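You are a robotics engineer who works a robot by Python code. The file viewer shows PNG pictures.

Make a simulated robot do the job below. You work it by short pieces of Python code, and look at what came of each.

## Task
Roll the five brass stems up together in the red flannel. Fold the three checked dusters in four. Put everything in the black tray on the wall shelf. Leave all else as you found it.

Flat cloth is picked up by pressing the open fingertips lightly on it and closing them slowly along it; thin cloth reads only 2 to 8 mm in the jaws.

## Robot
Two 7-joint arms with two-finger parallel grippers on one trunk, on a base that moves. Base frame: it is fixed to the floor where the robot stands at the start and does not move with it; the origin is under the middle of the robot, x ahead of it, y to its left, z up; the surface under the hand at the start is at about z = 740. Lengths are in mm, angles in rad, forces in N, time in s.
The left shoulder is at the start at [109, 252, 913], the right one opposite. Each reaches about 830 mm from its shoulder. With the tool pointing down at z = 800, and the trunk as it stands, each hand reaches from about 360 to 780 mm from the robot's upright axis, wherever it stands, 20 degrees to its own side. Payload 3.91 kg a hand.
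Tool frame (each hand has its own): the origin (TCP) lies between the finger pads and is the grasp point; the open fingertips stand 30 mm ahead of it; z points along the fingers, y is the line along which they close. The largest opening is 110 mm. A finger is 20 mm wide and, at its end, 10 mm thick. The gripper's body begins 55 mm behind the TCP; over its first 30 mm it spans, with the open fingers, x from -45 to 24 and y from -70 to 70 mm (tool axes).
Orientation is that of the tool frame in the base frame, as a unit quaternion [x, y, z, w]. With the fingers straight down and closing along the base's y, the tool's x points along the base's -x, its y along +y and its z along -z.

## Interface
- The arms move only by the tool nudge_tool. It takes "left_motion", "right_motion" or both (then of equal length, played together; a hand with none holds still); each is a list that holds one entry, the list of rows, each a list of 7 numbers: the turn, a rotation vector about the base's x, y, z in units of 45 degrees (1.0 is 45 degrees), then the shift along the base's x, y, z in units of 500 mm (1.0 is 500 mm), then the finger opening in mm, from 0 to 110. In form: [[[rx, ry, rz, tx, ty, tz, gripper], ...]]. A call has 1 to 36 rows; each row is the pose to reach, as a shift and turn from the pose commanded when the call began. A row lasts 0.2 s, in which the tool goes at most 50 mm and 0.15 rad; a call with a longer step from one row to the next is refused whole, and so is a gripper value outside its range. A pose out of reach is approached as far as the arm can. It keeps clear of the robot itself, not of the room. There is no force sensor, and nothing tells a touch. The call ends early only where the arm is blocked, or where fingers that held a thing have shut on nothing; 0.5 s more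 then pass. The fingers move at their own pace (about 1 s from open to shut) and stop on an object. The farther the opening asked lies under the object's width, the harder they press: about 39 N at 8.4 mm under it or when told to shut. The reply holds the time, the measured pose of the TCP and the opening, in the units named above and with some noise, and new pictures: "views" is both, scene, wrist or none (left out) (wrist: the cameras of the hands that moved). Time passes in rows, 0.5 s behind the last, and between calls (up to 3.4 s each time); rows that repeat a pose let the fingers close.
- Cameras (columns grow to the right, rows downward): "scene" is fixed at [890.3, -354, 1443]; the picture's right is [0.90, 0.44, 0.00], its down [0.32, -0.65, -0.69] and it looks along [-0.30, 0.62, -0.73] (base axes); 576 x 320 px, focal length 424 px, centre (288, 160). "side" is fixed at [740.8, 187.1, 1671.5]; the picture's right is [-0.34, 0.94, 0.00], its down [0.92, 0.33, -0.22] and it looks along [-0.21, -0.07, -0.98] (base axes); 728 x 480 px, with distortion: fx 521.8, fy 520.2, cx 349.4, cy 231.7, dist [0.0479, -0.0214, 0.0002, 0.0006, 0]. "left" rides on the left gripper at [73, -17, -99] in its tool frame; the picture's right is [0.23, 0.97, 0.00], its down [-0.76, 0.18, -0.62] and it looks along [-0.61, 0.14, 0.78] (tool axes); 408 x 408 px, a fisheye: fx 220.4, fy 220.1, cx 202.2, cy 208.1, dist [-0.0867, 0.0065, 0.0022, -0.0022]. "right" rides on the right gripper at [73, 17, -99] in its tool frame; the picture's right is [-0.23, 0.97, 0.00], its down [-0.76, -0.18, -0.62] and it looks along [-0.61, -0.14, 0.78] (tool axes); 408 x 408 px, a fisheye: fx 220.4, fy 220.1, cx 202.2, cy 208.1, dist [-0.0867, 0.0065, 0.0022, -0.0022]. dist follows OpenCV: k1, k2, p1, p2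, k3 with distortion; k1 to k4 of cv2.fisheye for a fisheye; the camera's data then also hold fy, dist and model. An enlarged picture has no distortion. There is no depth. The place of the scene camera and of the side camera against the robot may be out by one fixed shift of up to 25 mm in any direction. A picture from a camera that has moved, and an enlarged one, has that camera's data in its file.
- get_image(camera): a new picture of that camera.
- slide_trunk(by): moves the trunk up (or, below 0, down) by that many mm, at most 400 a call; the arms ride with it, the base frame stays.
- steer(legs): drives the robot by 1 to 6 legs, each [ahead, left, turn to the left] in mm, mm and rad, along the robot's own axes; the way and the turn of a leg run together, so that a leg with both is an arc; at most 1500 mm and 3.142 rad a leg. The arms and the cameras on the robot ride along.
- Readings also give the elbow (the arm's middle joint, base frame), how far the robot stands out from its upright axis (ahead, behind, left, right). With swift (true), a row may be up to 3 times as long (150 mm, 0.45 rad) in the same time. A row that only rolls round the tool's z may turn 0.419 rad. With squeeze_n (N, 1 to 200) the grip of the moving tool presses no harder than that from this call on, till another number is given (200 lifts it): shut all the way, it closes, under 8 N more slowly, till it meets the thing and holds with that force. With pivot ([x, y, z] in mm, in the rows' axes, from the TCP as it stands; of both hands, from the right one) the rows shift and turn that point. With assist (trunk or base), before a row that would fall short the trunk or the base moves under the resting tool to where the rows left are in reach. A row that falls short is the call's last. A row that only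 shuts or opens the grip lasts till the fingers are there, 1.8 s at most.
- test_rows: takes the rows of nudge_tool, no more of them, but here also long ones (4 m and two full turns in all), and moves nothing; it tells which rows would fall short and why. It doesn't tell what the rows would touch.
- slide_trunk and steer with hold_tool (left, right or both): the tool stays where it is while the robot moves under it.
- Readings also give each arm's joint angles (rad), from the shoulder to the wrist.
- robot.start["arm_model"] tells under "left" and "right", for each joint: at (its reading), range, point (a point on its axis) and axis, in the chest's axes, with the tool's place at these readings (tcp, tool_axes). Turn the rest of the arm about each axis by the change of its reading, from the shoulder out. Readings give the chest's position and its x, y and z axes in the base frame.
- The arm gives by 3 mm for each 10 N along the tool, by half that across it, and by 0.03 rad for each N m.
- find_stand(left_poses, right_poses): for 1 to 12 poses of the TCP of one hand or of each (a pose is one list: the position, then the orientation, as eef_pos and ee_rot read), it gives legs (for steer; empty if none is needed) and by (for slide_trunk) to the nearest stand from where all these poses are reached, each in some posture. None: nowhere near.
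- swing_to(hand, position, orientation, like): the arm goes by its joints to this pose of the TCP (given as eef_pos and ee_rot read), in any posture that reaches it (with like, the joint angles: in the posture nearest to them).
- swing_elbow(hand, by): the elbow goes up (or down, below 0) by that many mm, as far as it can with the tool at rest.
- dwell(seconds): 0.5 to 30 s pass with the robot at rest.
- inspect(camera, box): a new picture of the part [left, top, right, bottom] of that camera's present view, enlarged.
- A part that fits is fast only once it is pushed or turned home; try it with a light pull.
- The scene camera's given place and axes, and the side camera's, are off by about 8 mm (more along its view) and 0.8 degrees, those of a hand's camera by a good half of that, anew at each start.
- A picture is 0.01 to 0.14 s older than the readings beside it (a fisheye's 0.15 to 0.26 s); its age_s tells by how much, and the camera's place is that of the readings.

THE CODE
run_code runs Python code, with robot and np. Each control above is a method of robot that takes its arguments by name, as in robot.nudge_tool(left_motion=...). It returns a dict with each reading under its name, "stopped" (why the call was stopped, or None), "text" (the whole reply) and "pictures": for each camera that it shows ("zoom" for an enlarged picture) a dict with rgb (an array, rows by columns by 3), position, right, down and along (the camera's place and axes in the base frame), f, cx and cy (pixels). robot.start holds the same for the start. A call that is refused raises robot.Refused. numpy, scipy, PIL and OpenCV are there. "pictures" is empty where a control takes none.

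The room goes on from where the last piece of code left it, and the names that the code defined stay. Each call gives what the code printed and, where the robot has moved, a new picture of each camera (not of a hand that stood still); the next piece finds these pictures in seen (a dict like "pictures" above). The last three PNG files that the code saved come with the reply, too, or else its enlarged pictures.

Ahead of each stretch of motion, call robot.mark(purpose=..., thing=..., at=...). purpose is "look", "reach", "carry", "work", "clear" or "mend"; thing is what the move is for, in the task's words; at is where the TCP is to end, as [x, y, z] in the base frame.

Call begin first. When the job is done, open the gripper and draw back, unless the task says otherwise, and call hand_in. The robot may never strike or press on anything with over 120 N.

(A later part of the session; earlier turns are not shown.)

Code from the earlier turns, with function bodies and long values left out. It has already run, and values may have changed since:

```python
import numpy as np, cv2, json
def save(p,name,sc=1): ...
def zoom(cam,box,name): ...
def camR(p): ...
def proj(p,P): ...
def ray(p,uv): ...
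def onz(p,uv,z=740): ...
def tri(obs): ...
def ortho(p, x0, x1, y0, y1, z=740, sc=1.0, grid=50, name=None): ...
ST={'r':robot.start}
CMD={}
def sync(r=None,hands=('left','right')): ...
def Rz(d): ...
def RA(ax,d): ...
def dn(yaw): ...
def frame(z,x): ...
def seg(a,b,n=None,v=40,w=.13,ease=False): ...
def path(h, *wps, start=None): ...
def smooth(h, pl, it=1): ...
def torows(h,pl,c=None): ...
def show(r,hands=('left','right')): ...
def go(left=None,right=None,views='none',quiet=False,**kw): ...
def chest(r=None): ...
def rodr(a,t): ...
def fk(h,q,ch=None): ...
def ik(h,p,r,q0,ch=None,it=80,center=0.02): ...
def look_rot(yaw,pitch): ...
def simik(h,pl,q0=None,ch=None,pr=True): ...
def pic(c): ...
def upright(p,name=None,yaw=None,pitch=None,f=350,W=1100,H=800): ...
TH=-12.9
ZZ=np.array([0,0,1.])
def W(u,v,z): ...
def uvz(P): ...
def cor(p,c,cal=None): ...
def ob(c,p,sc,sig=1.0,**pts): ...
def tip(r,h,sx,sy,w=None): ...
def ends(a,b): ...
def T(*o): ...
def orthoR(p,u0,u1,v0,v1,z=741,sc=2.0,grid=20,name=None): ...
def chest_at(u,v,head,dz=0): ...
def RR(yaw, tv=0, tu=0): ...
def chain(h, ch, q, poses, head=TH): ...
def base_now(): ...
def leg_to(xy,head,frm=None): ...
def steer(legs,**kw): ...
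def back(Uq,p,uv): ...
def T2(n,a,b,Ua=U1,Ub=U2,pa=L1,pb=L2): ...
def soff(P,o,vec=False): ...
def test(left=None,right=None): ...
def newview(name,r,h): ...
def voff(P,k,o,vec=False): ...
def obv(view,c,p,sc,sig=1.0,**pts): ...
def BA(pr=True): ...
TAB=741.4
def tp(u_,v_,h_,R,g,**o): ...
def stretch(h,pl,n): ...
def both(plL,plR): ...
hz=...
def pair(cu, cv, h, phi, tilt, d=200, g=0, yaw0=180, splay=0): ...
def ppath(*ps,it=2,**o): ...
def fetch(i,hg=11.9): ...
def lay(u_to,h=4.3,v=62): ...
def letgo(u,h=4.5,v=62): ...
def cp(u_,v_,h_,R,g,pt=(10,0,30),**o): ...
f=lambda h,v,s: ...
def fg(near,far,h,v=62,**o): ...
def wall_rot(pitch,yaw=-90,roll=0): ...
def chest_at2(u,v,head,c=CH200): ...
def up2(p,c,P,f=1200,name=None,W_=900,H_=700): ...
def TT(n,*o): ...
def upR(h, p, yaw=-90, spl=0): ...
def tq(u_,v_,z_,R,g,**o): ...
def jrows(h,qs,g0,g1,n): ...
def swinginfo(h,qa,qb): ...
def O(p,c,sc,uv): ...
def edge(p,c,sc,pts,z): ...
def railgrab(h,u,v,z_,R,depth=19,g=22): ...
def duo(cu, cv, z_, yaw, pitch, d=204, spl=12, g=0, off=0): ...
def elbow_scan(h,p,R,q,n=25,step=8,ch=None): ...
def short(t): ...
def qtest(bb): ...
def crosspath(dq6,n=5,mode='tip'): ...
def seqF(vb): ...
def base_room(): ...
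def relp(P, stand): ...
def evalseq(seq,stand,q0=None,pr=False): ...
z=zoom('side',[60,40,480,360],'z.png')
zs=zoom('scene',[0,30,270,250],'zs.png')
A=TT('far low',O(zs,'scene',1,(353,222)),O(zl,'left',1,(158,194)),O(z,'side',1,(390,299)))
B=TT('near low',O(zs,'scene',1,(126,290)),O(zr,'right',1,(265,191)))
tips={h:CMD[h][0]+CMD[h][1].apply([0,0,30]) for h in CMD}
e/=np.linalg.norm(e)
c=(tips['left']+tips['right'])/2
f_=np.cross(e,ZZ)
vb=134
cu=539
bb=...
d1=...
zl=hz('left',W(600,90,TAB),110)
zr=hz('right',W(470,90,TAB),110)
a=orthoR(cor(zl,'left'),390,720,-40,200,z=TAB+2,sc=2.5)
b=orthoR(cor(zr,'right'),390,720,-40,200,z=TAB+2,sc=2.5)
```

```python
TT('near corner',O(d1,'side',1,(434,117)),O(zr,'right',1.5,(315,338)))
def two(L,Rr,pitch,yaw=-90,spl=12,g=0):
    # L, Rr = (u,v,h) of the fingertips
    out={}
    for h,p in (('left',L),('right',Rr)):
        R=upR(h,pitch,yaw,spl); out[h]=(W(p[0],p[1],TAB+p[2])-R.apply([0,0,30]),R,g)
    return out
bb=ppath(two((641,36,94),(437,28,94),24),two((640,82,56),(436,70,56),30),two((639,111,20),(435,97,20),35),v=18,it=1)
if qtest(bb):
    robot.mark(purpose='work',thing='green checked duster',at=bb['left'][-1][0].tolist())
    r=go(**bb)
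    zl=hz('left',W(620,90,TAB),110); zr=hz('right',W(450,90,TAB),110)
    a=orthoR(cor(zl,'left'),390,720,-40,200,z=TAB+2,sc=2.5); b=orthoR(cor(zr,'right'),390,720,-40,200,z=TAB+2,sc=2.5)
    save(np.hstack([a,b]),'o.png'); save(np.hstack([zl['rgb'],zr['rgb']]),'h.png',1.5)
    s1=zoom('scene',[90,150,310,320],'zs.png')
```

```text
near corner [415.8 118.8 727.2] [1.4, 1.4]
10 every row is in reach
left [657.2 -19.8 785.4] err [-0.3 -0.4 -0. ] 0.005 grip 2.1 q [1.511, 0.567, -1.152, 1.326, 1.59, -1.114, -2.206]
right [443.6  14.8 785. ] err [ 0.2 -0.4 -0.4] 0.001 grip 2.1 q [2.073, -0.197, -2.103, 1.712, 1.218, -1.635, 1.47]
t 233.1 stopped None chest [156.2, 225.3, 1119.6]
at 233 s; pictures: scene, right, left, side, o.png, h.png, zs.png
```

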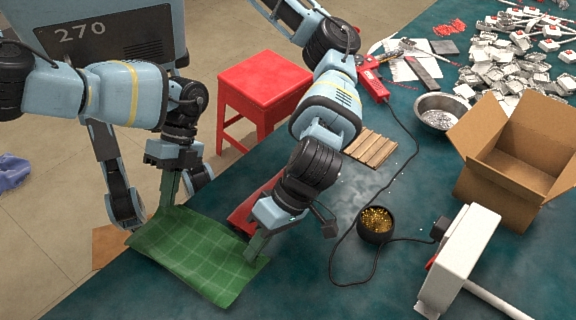

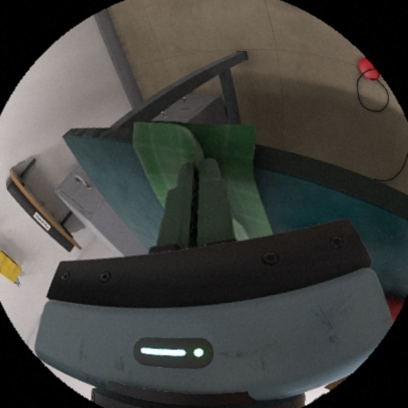

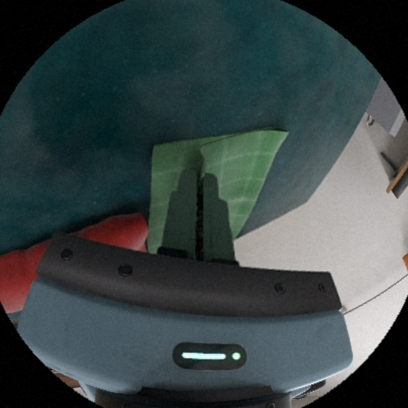

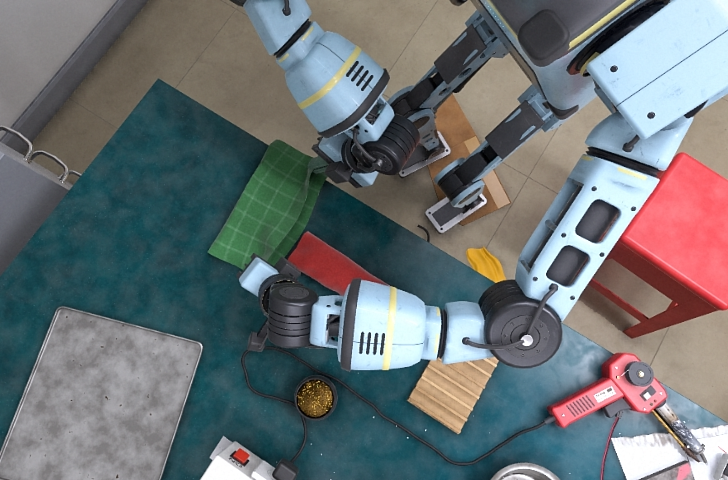

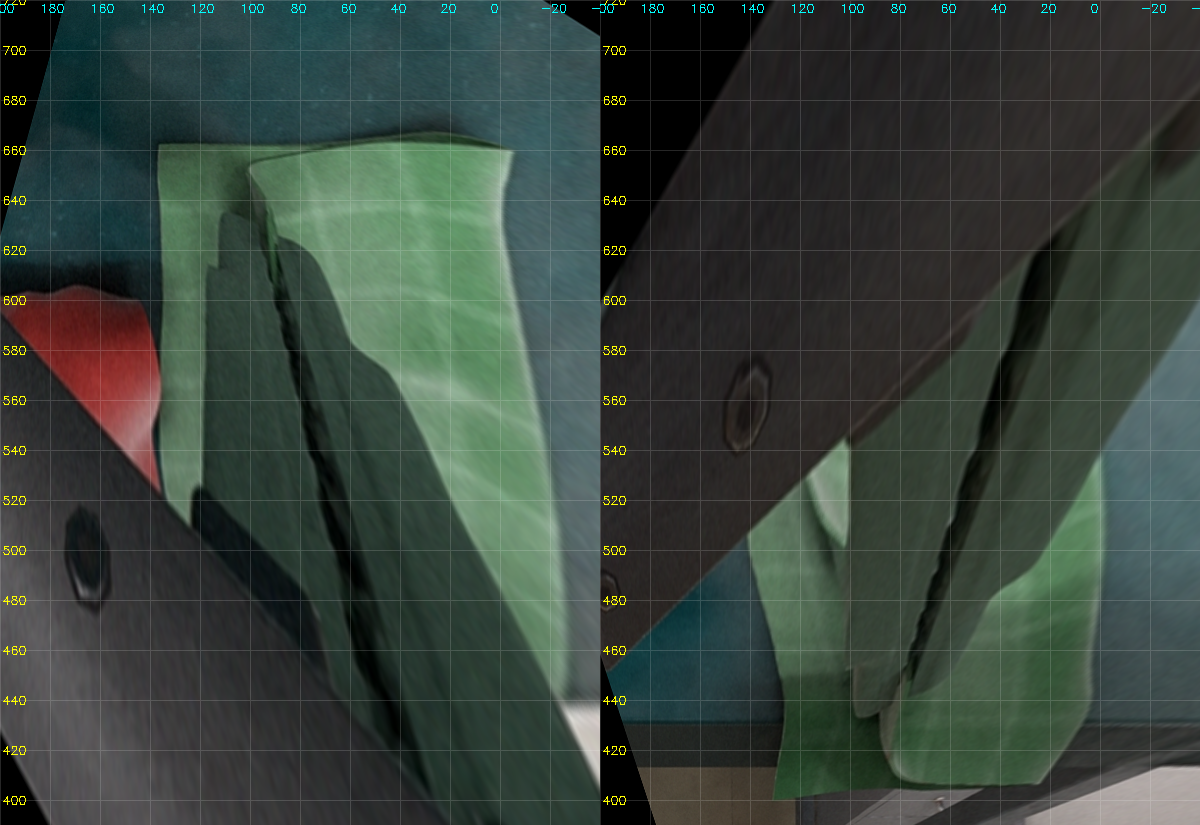

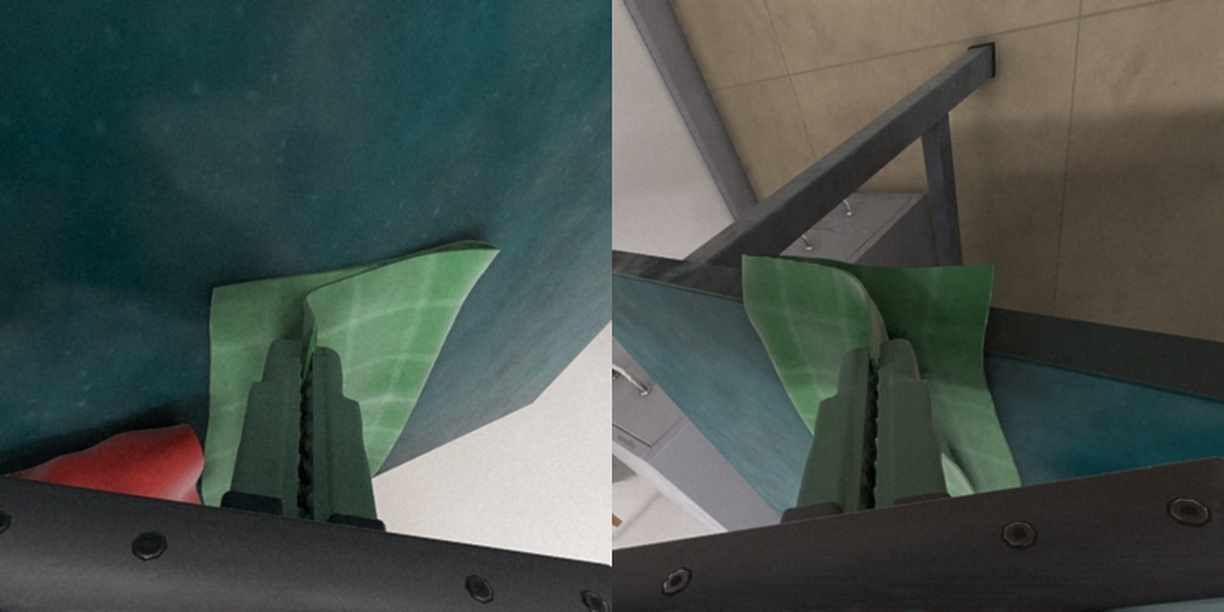

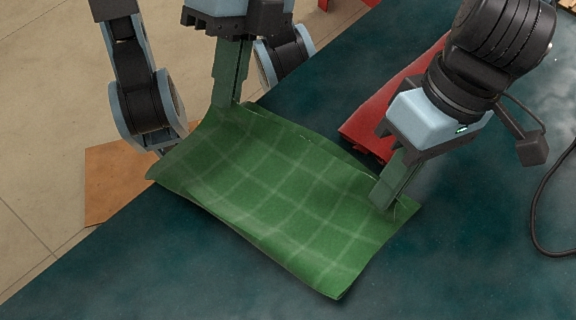

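```python
s2=zoom('scene',[150,190,290,290],'zs.png'); save(s2,'zs.png',1.7)
d2=zoom('side',[200,130,360,280],'z.png')
orthoR(cor(d2,'side'),390,700,-40,200,z=TAB+4,sc=3,name='o.png');
```

```text
at 233 s; pictures: zs.png, z.png, o.png
```

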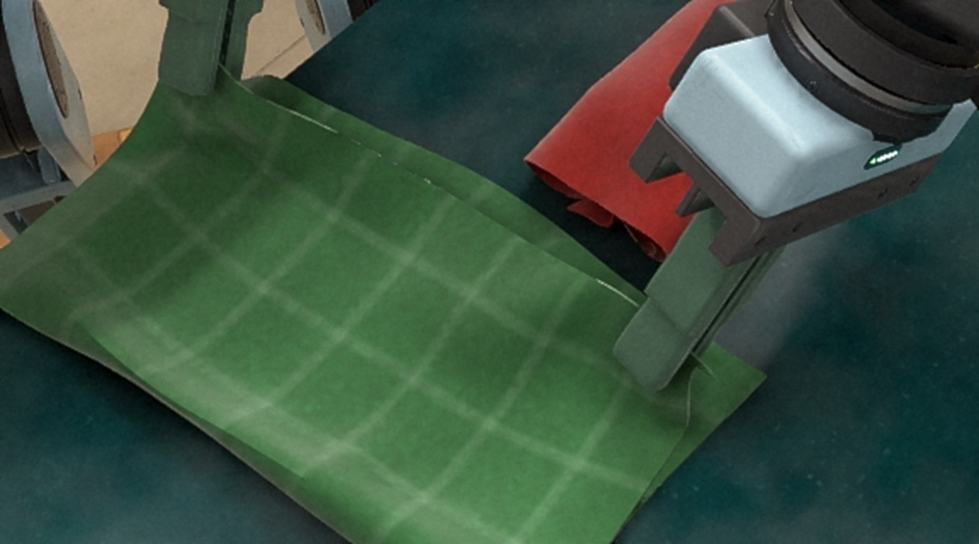

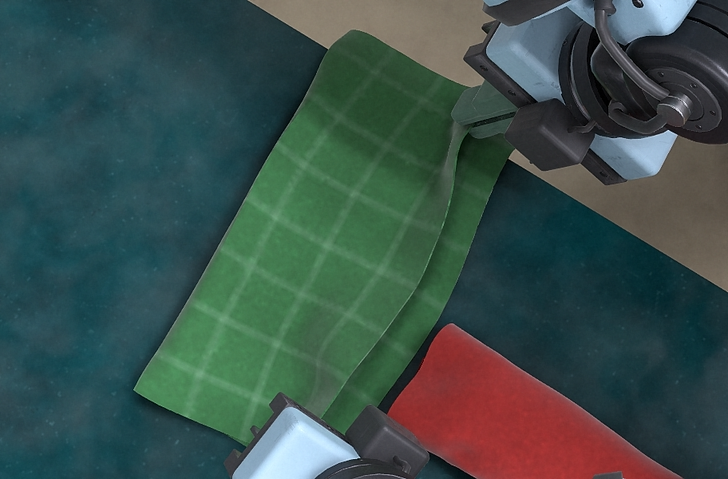

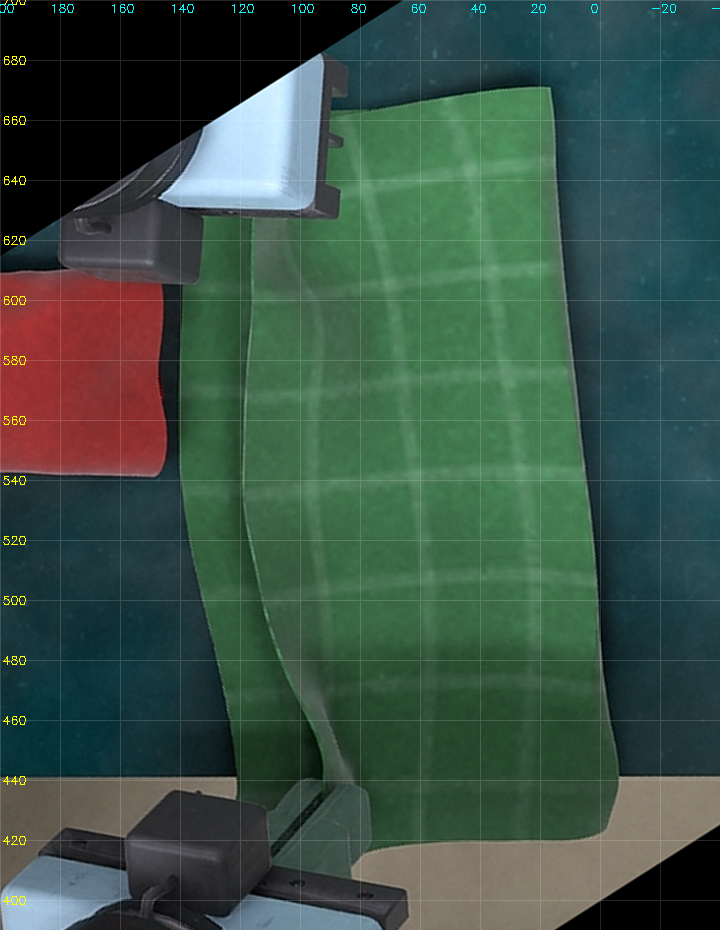

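```python
b1=ppath((two((639,117,13),(435,102,12),35),dict(n=2)),(two((639,118,13.5),(435,103,12),35,g=18),dict(n=2)),(two((639,119,14),(435,104,12.5),35,g=18),dict(n=1)),it=0)
robot.mark(purpose='work',thing='green checked duster',at=b1['left'][-1][0].tolist())
r=go(**b1)
b2=ppath((two((640,150,22),(434,135,20),35,g=18),dict(n=3)),(two((642,160,70),(432,145,70),35,g=22),dict(n=2)),it=1)
robot.mark(purpose='clear',thing='green checked duster',at=b2['left'][-1][0].tolist())
if qtest(b2): r=go(**b2)
s2=zoom('scene',[110,170,290,310],'zs.png'); save(s2,'zs.png',1.7)
d2=zoom('side',[190,120,370,290],'z.png')
orthoR(cor(d2,'side'),390,700,-40,200,z=TAB+4,sc=3,name='o.png');
```

```text
left [658.7 -12.2 780.8] err [-0.6 -0.6  1.4] 0.003 grip 18.0 q [1.492, 0.583, -1.148, 1.332, 1.593, -1.107, -2.224]
right [445.3  21.7 777.4] err [ 0.4 -0.4 -0.5] 0.001 grip 18.0 q [2.056, -0.223, -2.119, 1.682, 1.218, -1.621, 1.477]
t 234.9 stopped None chest [156.2, 225.5, 1121.0]
5 every row is in reach
left [671.1  27.5 835.1] err [-0.3 -0.1 -0.3] 0.007 grip 22.5 q [1.543, 0.728, -1.119, 1.496, 1.651, -1.18, -2.162]
right [450.9  62.8 835.7] err [-0.2  0.1  0.3] 0.003 grip 21.9 q [2.087, -0.271, -1.95, 1.691, 1.283, -1.78, 1.463]
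t 236.4 stopped None chest [156.4, 225.6, 1120.4]
at 236 s; pictures: scene, right, left, side, zs.png, z.png, o.png
```

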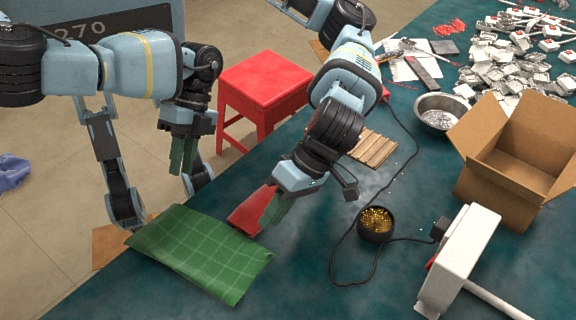

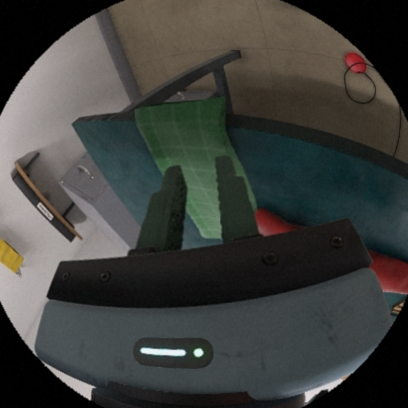

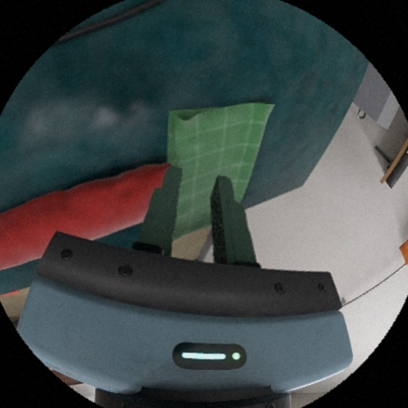

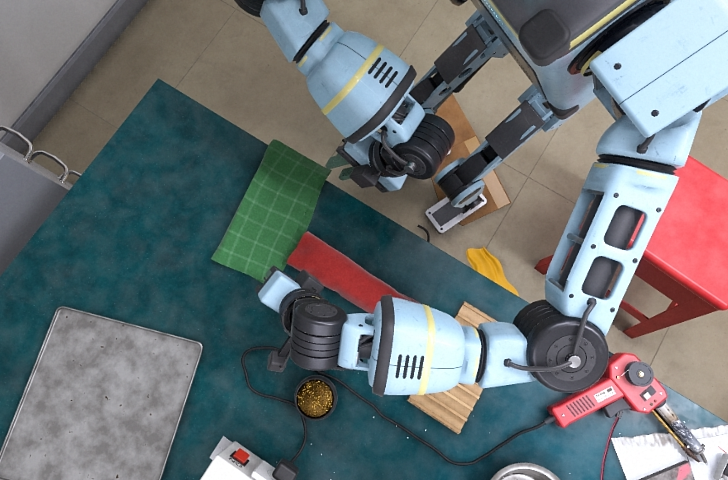

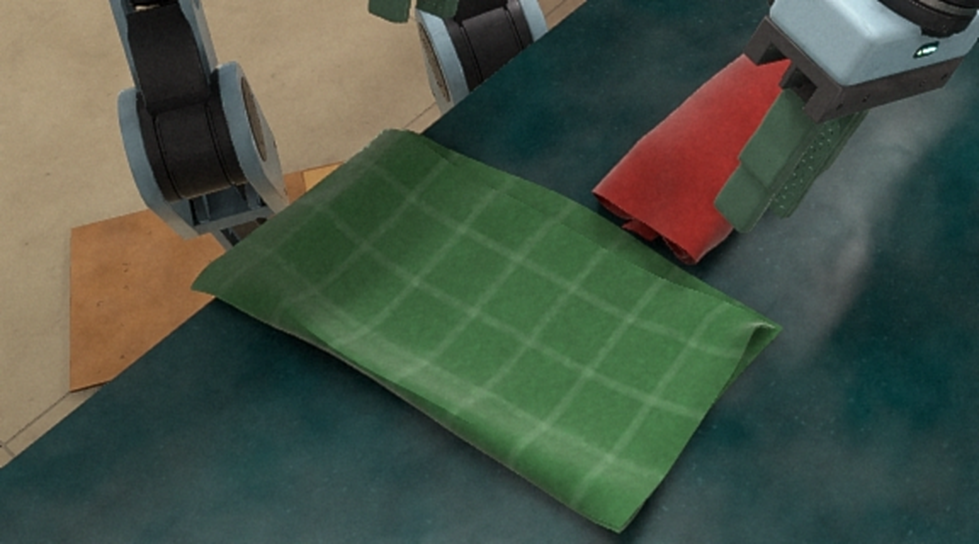

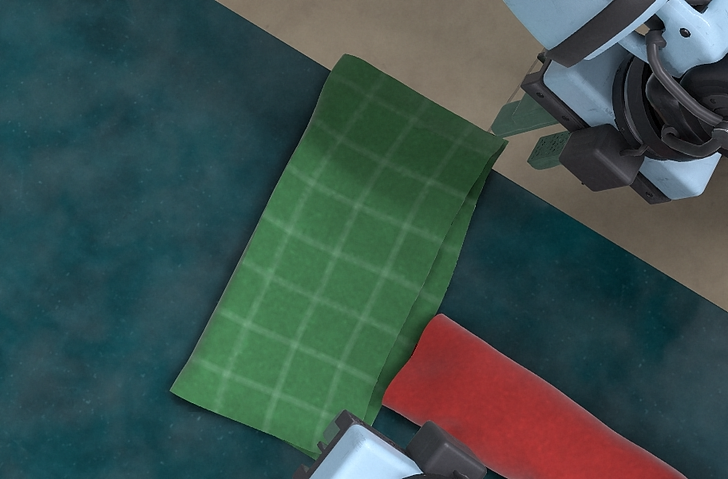

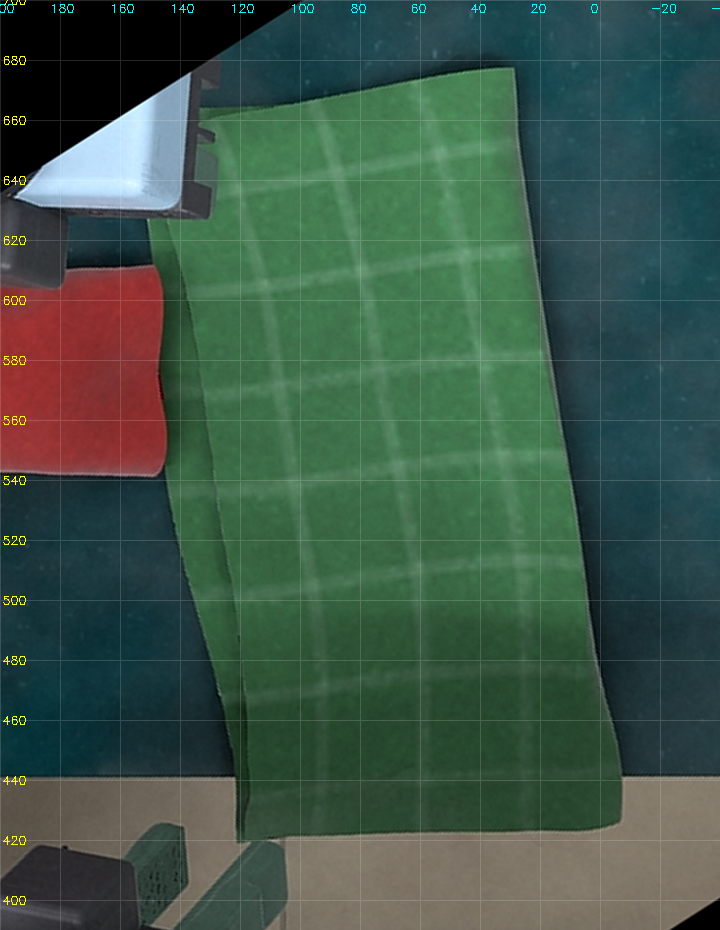

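```python
zr=hz('right',W(430,60,TAB),70,'zr.png',2)
def seq2(vc,d=84,spl=22,pe=-8):
    k=dict(d=d,spl=spl)
    return [duo(395,vc,TAB,0,90,**k),duo(434,vc,TAB,0,90,**k),duo(388,vc,TAB+45,0,70,**k),duo(355,vc,TAB+95,0,45,**k),duo(390,vc,TAB+113,0,22,**k),duo(450,vc,TAB+88,0,5,**k),duo(518,vc,TAB+18,0,pe,**k),duo(550,vc,TAB+30,0,pe,**k)]
for bu in (-110,-85,-60,-35):
    stand=(bu,57,0); S=seq2(57)
    r_=evalseq(S,stand)
    print(stand,'L',r_['left'][:,0].round().astype(int).tolist(),r_['left'][:,1].round(2).tolist(),'R',r_['right'][:,0].round().astype(int).tolist(),r_['right'][:,1].min().round(2),r_['right'][:,2].min().round(2))
    bb=ppath(relp(duo(380,57,TAB+110,-25,55,d=190,spl=16),stand),*[relp(P,stand) for P in S],v=50,w=.2)
    qtest(bb)
```

```text
(-110, 57, 0) L [0, 0, 0, 0, 0, 0, 0, 10] [0.4, 0.4, 0.42, 0.2, 0.12, 0.14, 0.28, 0.09] R [0, 0, 0, 0, 0, 0, 0, 10] 0.05 1.05
25 left hand would fall short: row 25 (row 25: the arm is stretched | right hand would fall short: row 25 (row 25: the arm is stretched
(-85, 57, 0) L [0, 0, 0, 0, 0, 0, 0, 0] [0.39, 0.4, 0.36, 0.13, 0.07, 0.09, 0.23, 0.38] R [0, 0, 0, 0, 0, 0, 0, 0] 0.09 1.11
25 every row is in reach
(-60, 57, 0) L [0, 0, 0, 0, 0, 0, 0, 0] [0.38, 0.39, 0.31, 0.06, 0.15, 0.18, 0.31, 0.41] R [0, 0, 0, 0, 0, 0, 0, 0] 0.04 1.18
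25 every row is in reach
(-35, 57, 0) L [0, 0, 0, 39, 0, 0, 0, 0] [0.37, 0.38, 0.26, 0.0, 0.08, 0.2, 0.33, 0.41] R [0, 0, 0, 0, 0, 0, 0, 0] 0.0 1.26
25 right hand would fall short: row 7..9 (row 7: joint 3, 6 at its end (1 is at the shoulder)
at 236 s; pictures: scene, side, zr.png
```

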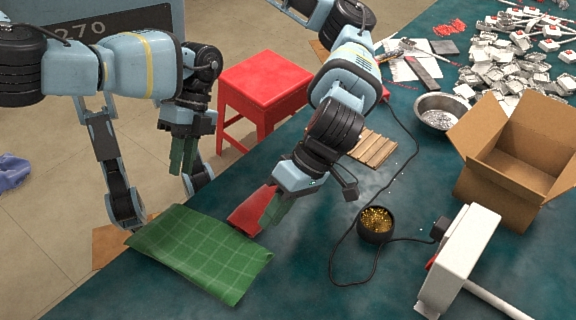

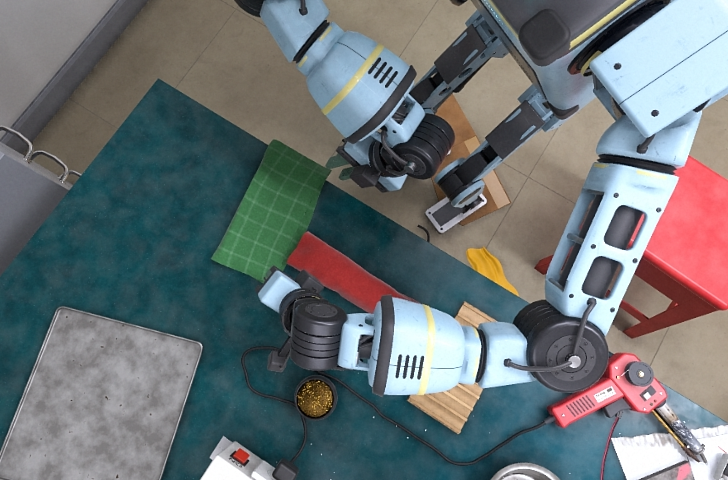

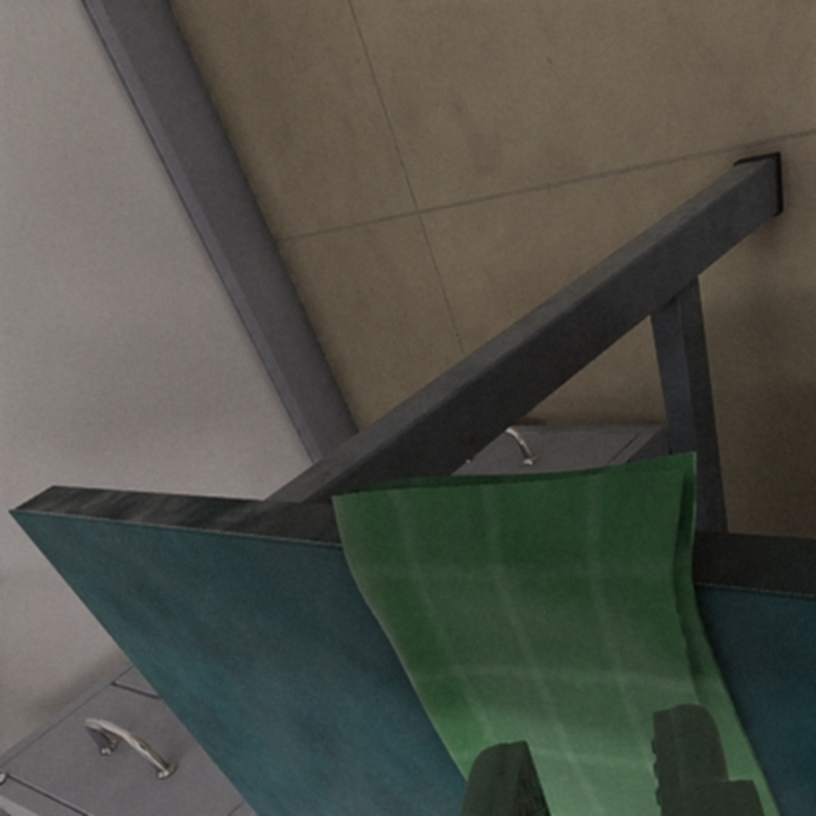

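```python
TT('open',O(d2,'side',1,(507,141)),O(zr,'right',2,(696,452))); TT('crease',O(d2,'side',1,(345,54)),O(zr,'right',2,(333,496)))
robot.mark(purpose='reach',thing='green checked duster',at=W(365,57,TAB).tolist())
r=steer([leg_to(W(-78,57,0),TH)])
k=dict(d=84,spl=22)
bb=ppath(duo(385,95,TAB+55,-28,62,d=160,spl=17,g=36),duo(388,57,TAB-1,0,90,g=46,**k),v=35,w=.13,it=3)
for h in bb: print(h,[ (uvz(p+R.apply([0,0,30]))-[0,0,TAB]).round().astype(int).tolist() for p,R,g in bb[h]])
qtest(bb)
```

```text
open [413.9 117.1 720.7] [2.4, 2.4]
crease [424.   -9.4 732.4] [1.5, 1.5]
base [-85.   50.4   0. ] room head -0.3 stopped None [660.0, 300.0, 530.0, 320.0]
left [494.2 223.1 834.7] 22.5
right [300.9 112.4 835.1] 21.9
left [[485, 199, 67], [475, 193, 65], [465, 187, 62], [454, 181, 60], [444, 175, 58], [434, 170, 56], [425, 162, 51], [418, 153, 44], [412, 143, 36], [406, 132, 27], [401, 121, 17], [394, 110, 8], [388, 99, -1]]
right [[319, 88, 67], [324, 77, 65], [329, 66, 63], [334, 55, 61], [339, 45, 59], [344, 35, 56], [349, 28, 51], [356, 24, 45], [363, 21, 36], [370, 19, 27], [376, 18, 18], [382, 16, 8], [388, 15, -1]]
13 every row is in reach
at 240 s; pictures: scene, right, left, side
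```

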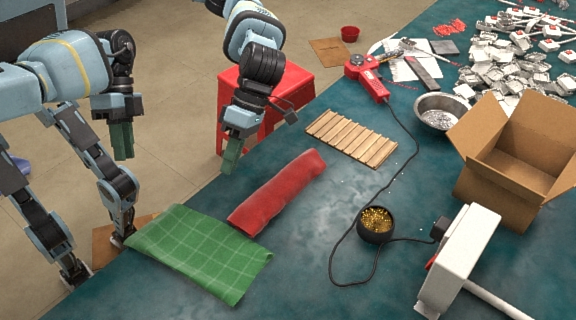

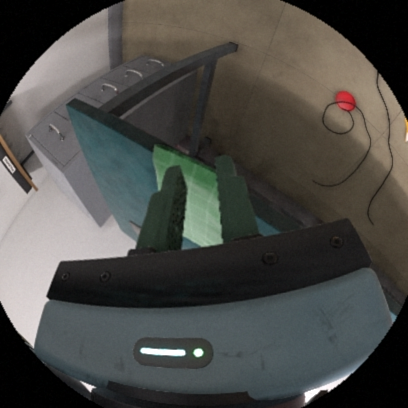

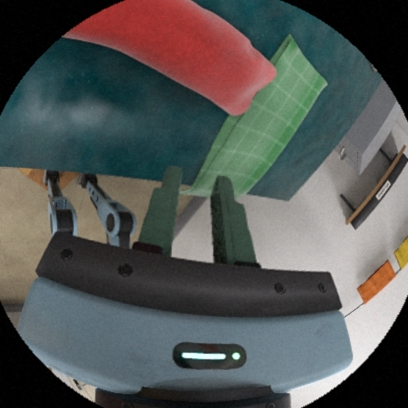

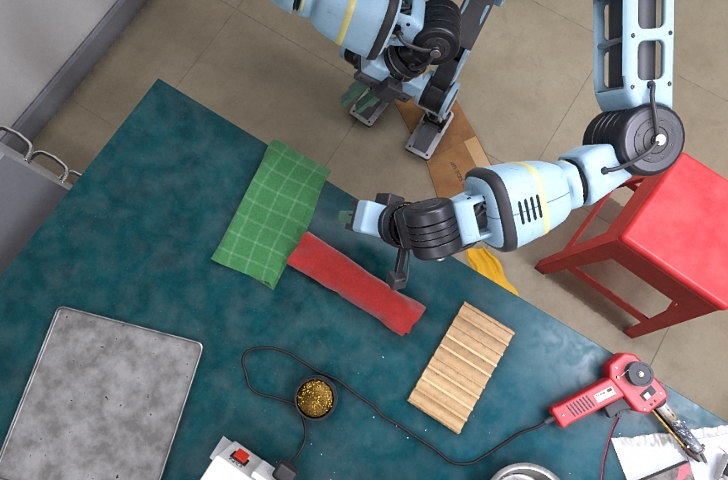

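```python
bb=ppath(duo(385,95,TAB+55,-28,62,d=160,spl=17,g=42),duo(390,55,TAB-2,0,90,g=58,**k),v=35,w=.13,it=3)
r=go(**bb)
zl=hz('left',W(425,80,TAB-5),75); zr=hz('right',W(425,30,TAB-5),75)
a=up2(zl,'left',W(425,80,TAB-5),f=700,W_=600,H_=500); b=up2(zr,'right',W(425,30,TAB-5),f=700,W_=600,H_=500)
save(np.hstack([a['rgb'],b['rgb']]),'h.png')
d2=zoom('side',[220,90,380,230],'z.png')
orthoR(cor(d2,'side'),340,520,-40,160,z=TAB,sc=4,name='o.png');
```

```text
left [376.8  24.3 739.7] err [-0.4 -0.3  0.3] 0.003 grip 58.5 q [0.161, -0.019, -0.367, 1.824, -0.499, 0.068, -1.208]
right [352.4 -79.7 739.3] err [-1.  -0.6 -0.1] 0.003 grip 57.9 q [1.723, 0.182, -2.559, 1.813, -0.682, -1.735, 0.803]
t 243.3 stopped None chest [-18.9, 59.8, 1120.8]
at 243 s; pictures: scene, right, left, side, h.png, z.png, o.png
```

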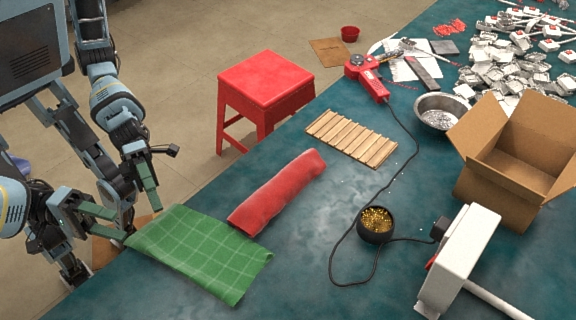

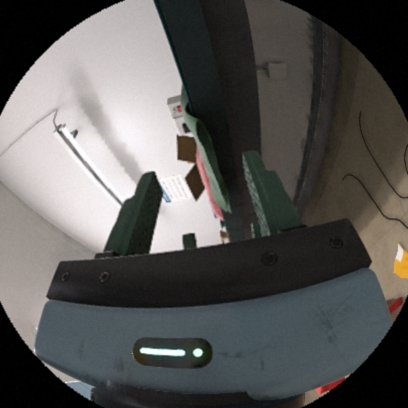

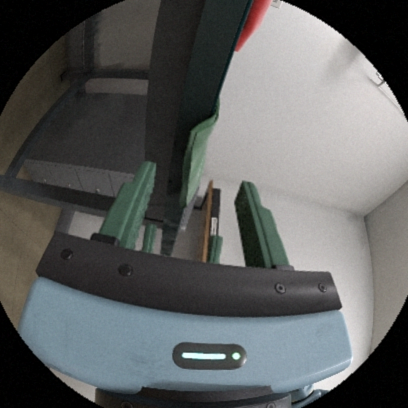

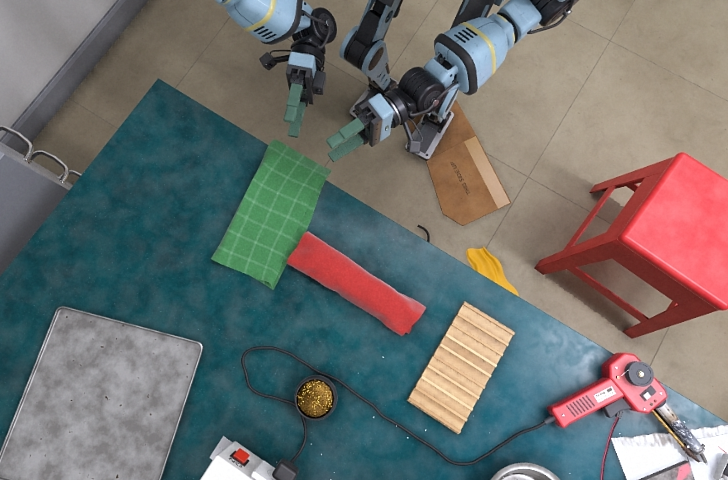

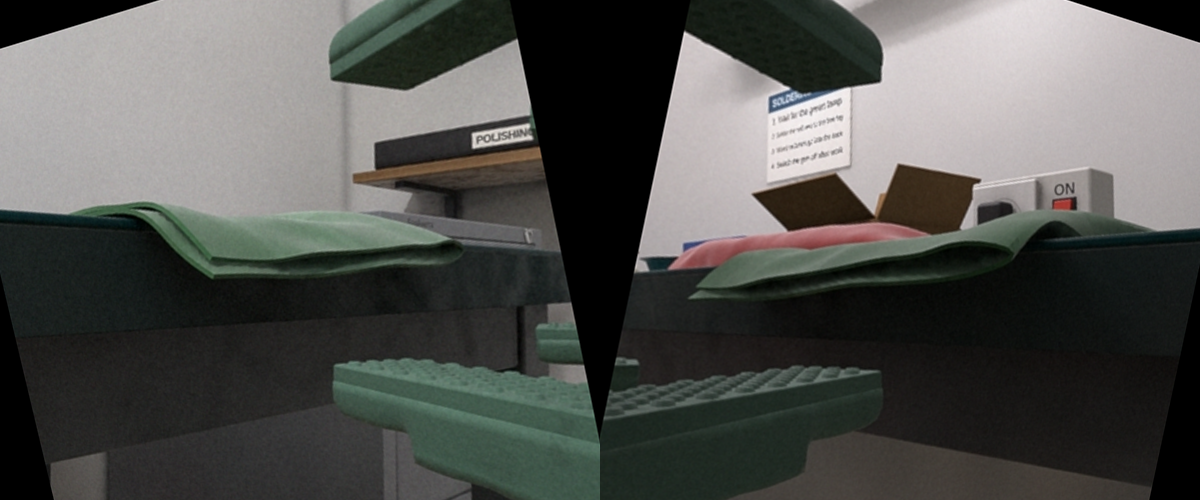

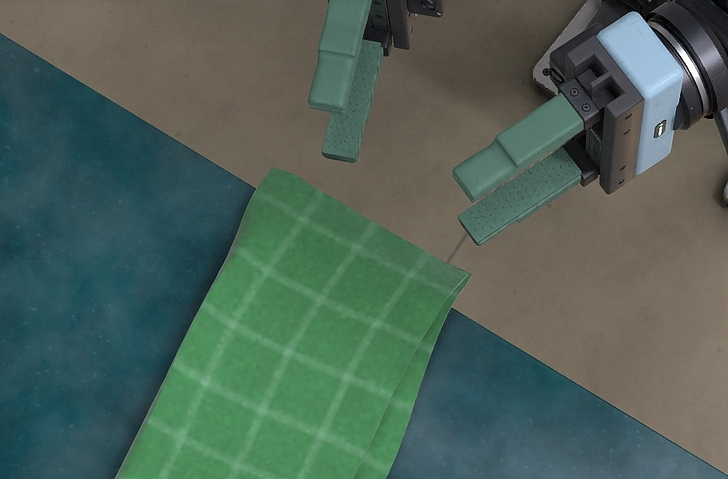

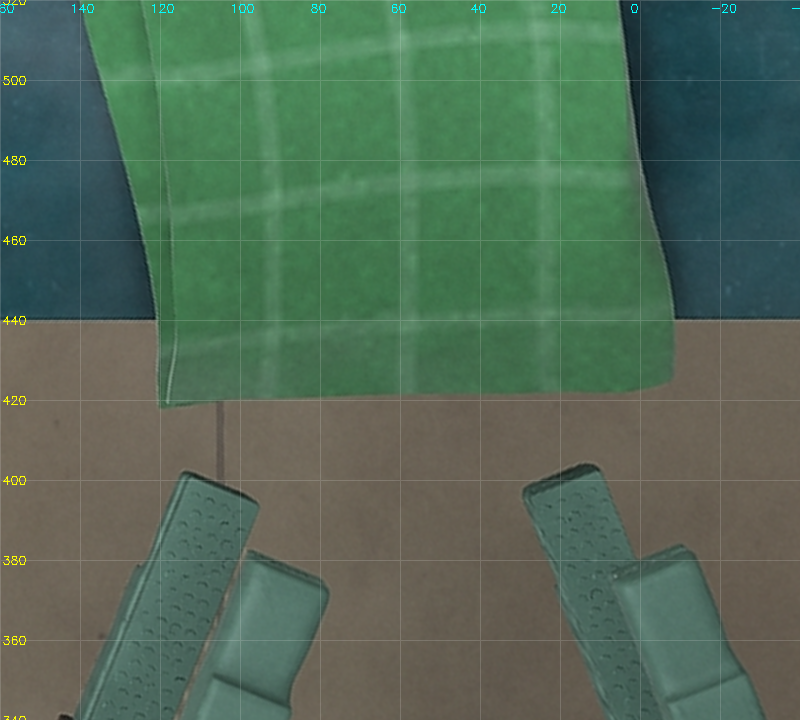

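```python
vc=56
S=[duo(433,vc,TAB-1,0,90,g=58,**k),duo(388,vc,TAB+45,0,70,**k),duo(355,vc,TAB+95,0,45,**k),duo(390,vc,TAB+113,0,22,**k),duo(450,vc,TAB+88,0,5,**k),duo(518,vc+5,TAB+18,0,-8,**k),duo(545,vc+5,TAB+35,0,-8,**k)]
bb=ppath(*S,v=25,w=.1)
qtest(bb)
for h in bb:
    Q,w=simik(h,bb[h]); print(Q[::3].round(2))
print(ST['r']['left_elbow'],ST['r']['right_elbow'])
```

```text
26 every row is in reach
worst 0.1 qend [ 1.63  0.12 -0.95  0.8   1.27 -1.54 -1.01] elbow [360. 246. 983.]
[[ 0.22 -0.01 -0.37  1.79 -0.49  0.05 -1.19]
 [ 0.29  0.13 -0.5   1.97 -0.4  -0.34 -1.1 ]
 [ 0.37  0.21 -0.6   2.24 -0.2  -0.87 -1.09]
 [ 0.51  0.18 -0.6   2.38 -0.01 -1.36 -1.07]
 [ 0.74  0.13 -0.55  2.33  0.22 -1.72 -0.96]
 [ 0.99  0.18 -0.55  2.14  0.55 -1.86 -0.77]
 [ 1.26  0.25 -0.66  1.71  0.92 -1.77 -0.69]
 [ 1.42  0.25 -0.82  1.33  1.11 -1.62 -0.79]
 [ 1.58  0.16 -0.93  0.91  1.24 -1.55 -0.96]]
worst 0.4 qend [ 1.76  0.11 -1.31  0.73  1.6  -1.39 -1.01] elbow [ 249. -272. 1016.]
[[ 1.61  0.34 -2.33  1.78 -0.83 -1.54  0.67]
 [ 1.49  0.53 -2.    1.96 -0.75 -1.27  0.42]
 [ 1.45  0.63 -1.78  2.22 -0.37 -1.25  0.16]
 [ 1.5   0.65 -1.6   2.36  0.09 -1.32  0.04]
 [ 1.6   0.64 -1.46  2.31  0.55 -1.31 -0.03]
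 [ 1.7   0.62 -1.39  2.12  0.97 -1.26 -0.17]
 [ 1.74  0.5  -1.36  1.69  1.37 -1.26 -0.46]
 [ 1.72  0.35 -1.35  1.29  1.51 -1.29 -0.7 ]
 [ 1.74  0.16 -1.33  0.85  1.59 -1.37 -0.95]]
[-30.9, 303.9, 789.0] [223.0, -301.9, 974.0]
at 243 s; pictures: scene, side
```

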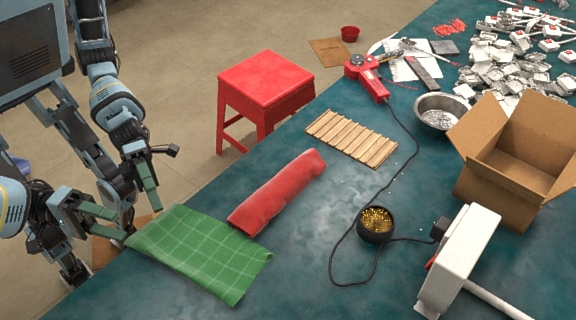

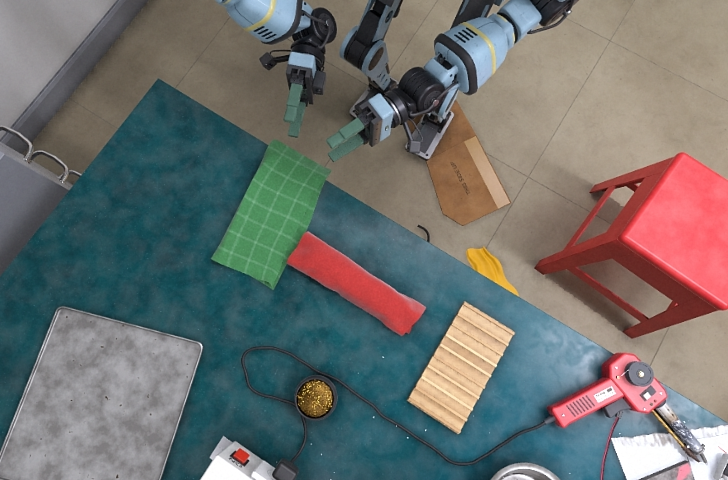

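```python
bb=ppath((duo(425,vc,TAB-1,0,90,g=58,**k),dict(n=2)),(duo(433,vc,TAB-1,0,90,g=50,**k),dict(n=1)),(duo(433.5,vc,TAB+3,0,90,g=0,**k),dict(n=4)),(duo(433.5,vc,TAB+3.5,0,90,g=0,**k),dict(n=1)),it=0)
robot.mark(purpose='reach',thing='green checked duster',at=bb['left'][-1][0].tolist())
r=go(**bb)
zl=hz('left',W(430,90,TAB+3),60); zr=hz('right',W(430,20,TAB+3),60)
a=up2(zl,'left',W(430,90,TAB+3),f=800,W_=600,H_=400); b=up2(zr,'right',W(430,20,TAB+3),f=800,W_=600,H_=400)
save(np.hstack([a['rgb'],b['rgb']]),'h.png')
d2=zoom('side',[190,110,380,300],'z.png')
orthoR(cor(d2,'side'),380,700,-40,180,z=TAB+4,sc=2.5,name='o.png');
```

```text
left [419.1  15.7 745.6] err [-0.7 -0.2  0.7] 0.006 grip 2.7 q [0.293, 0.003, -0.379, 1.759, -0.469, 0.01, -1.173]
right [395.5 -88.1 745.1] err [-0.6 -0.2  0.2] 0.007 grip 2.7 q [1.611, 0.361, -2.271, 1.74, -0.833, -1.456, 0.668]
t 245.4 stopped None chest [-18.8, 59.7, 1120.1]
at 245 s; pictures: scene, right, left, side, h.png, z.png, o.png
```

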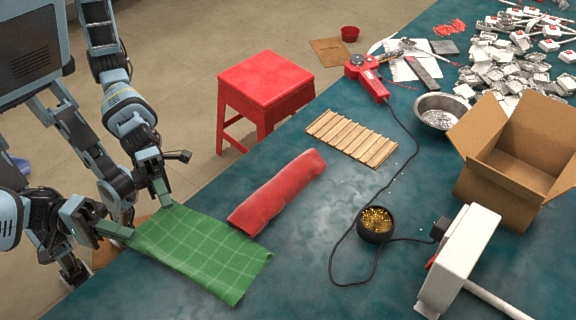

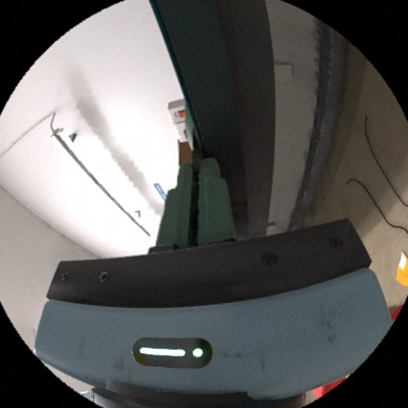

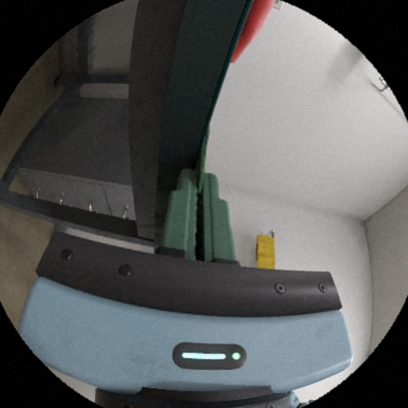

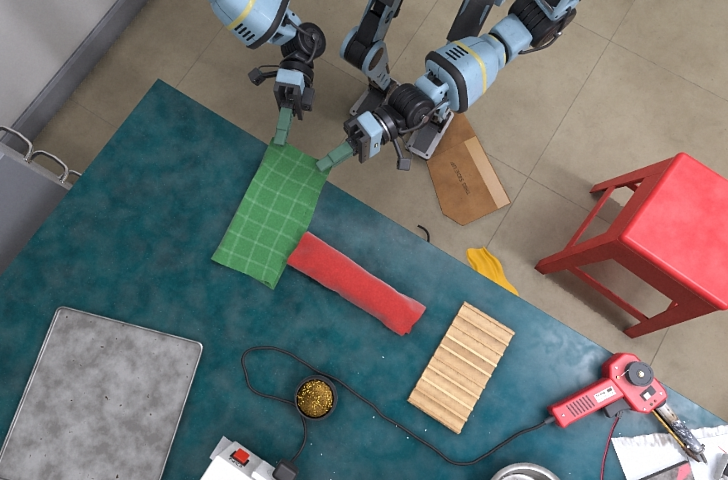

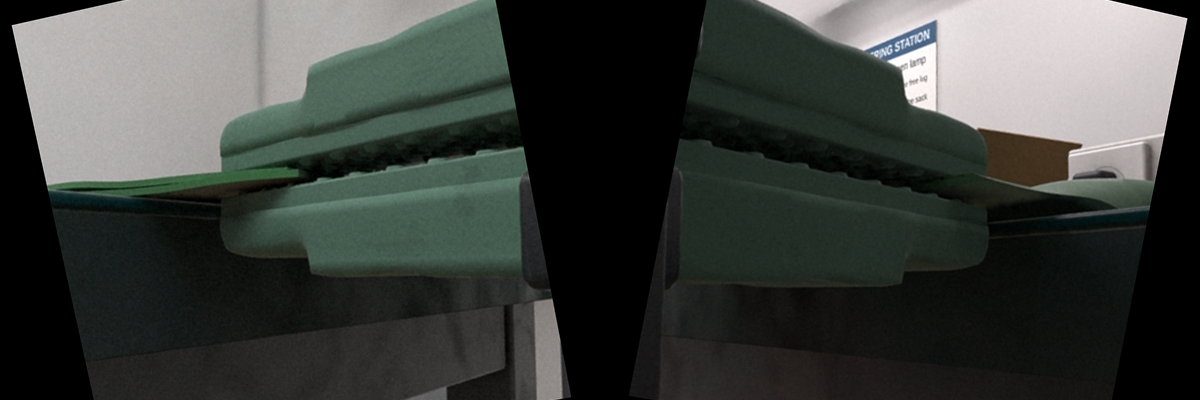

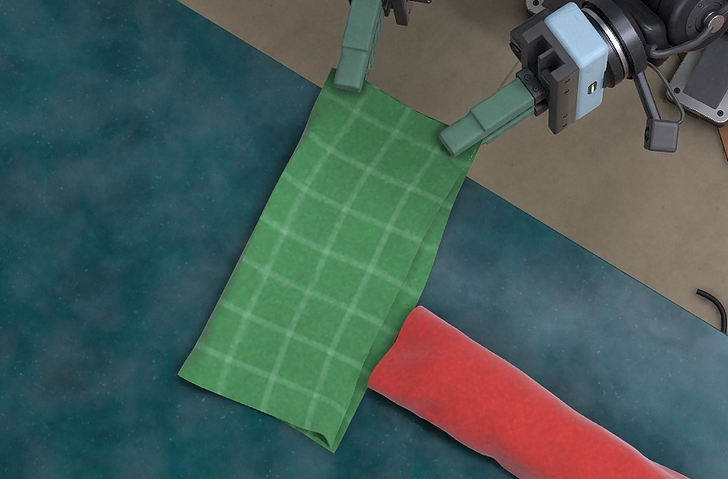

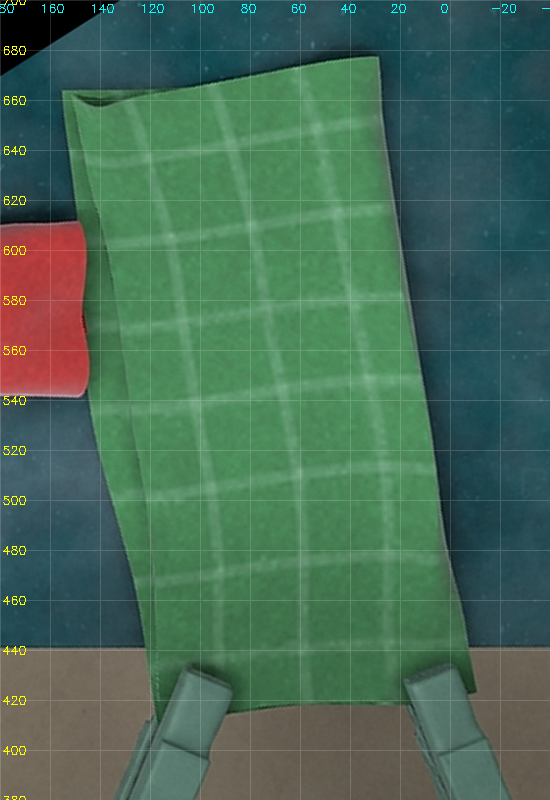

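```python
bb=ppath(duo(415,vc-2,TAB+16,0,83,**k),duo(385,vc-5,TAB+45,0,68,**k),duo(357,vc-5,TAB+92,0,45,**k),v=22,w=.1,it=1)
robot.mark(purpose='work',thing='green checked duster',at=bb['left'][-1][0].tolist())
if qtest(bb): r=go(**bb)
d2=zoom('side',[200,90,390,280],'z.png')
orthoR(cor(d2,'side'),340,620,-60,180,z=TAB+4,sc=2.8,name='o.png');
s2=zoom('scene',[60,140,280,300],'zs.png'); save(s2,'zs.png',1.5)
```

```text
10 every row is in reach
left [350.7  25.4 853.9] err [-1.4 -0.9  0.8] 0.001 grip 2.7 q [0.51, 0.035, -0.539, 2.391, 0.0, -1.52, -1.168]
right [327.4 -77.8 853.6] err [-0.9 -0.3  0.5] 0.003 grip 2.7 q [1.932, 0.607, -1.955, 2.389, 0.26, -1.243, 0.368]
t 247.9 stopped None chest [-18.9, 59.8, 1120.4]
at 248 s; pictures: scene, right, left, side, z.png, o.png, zs.png
```

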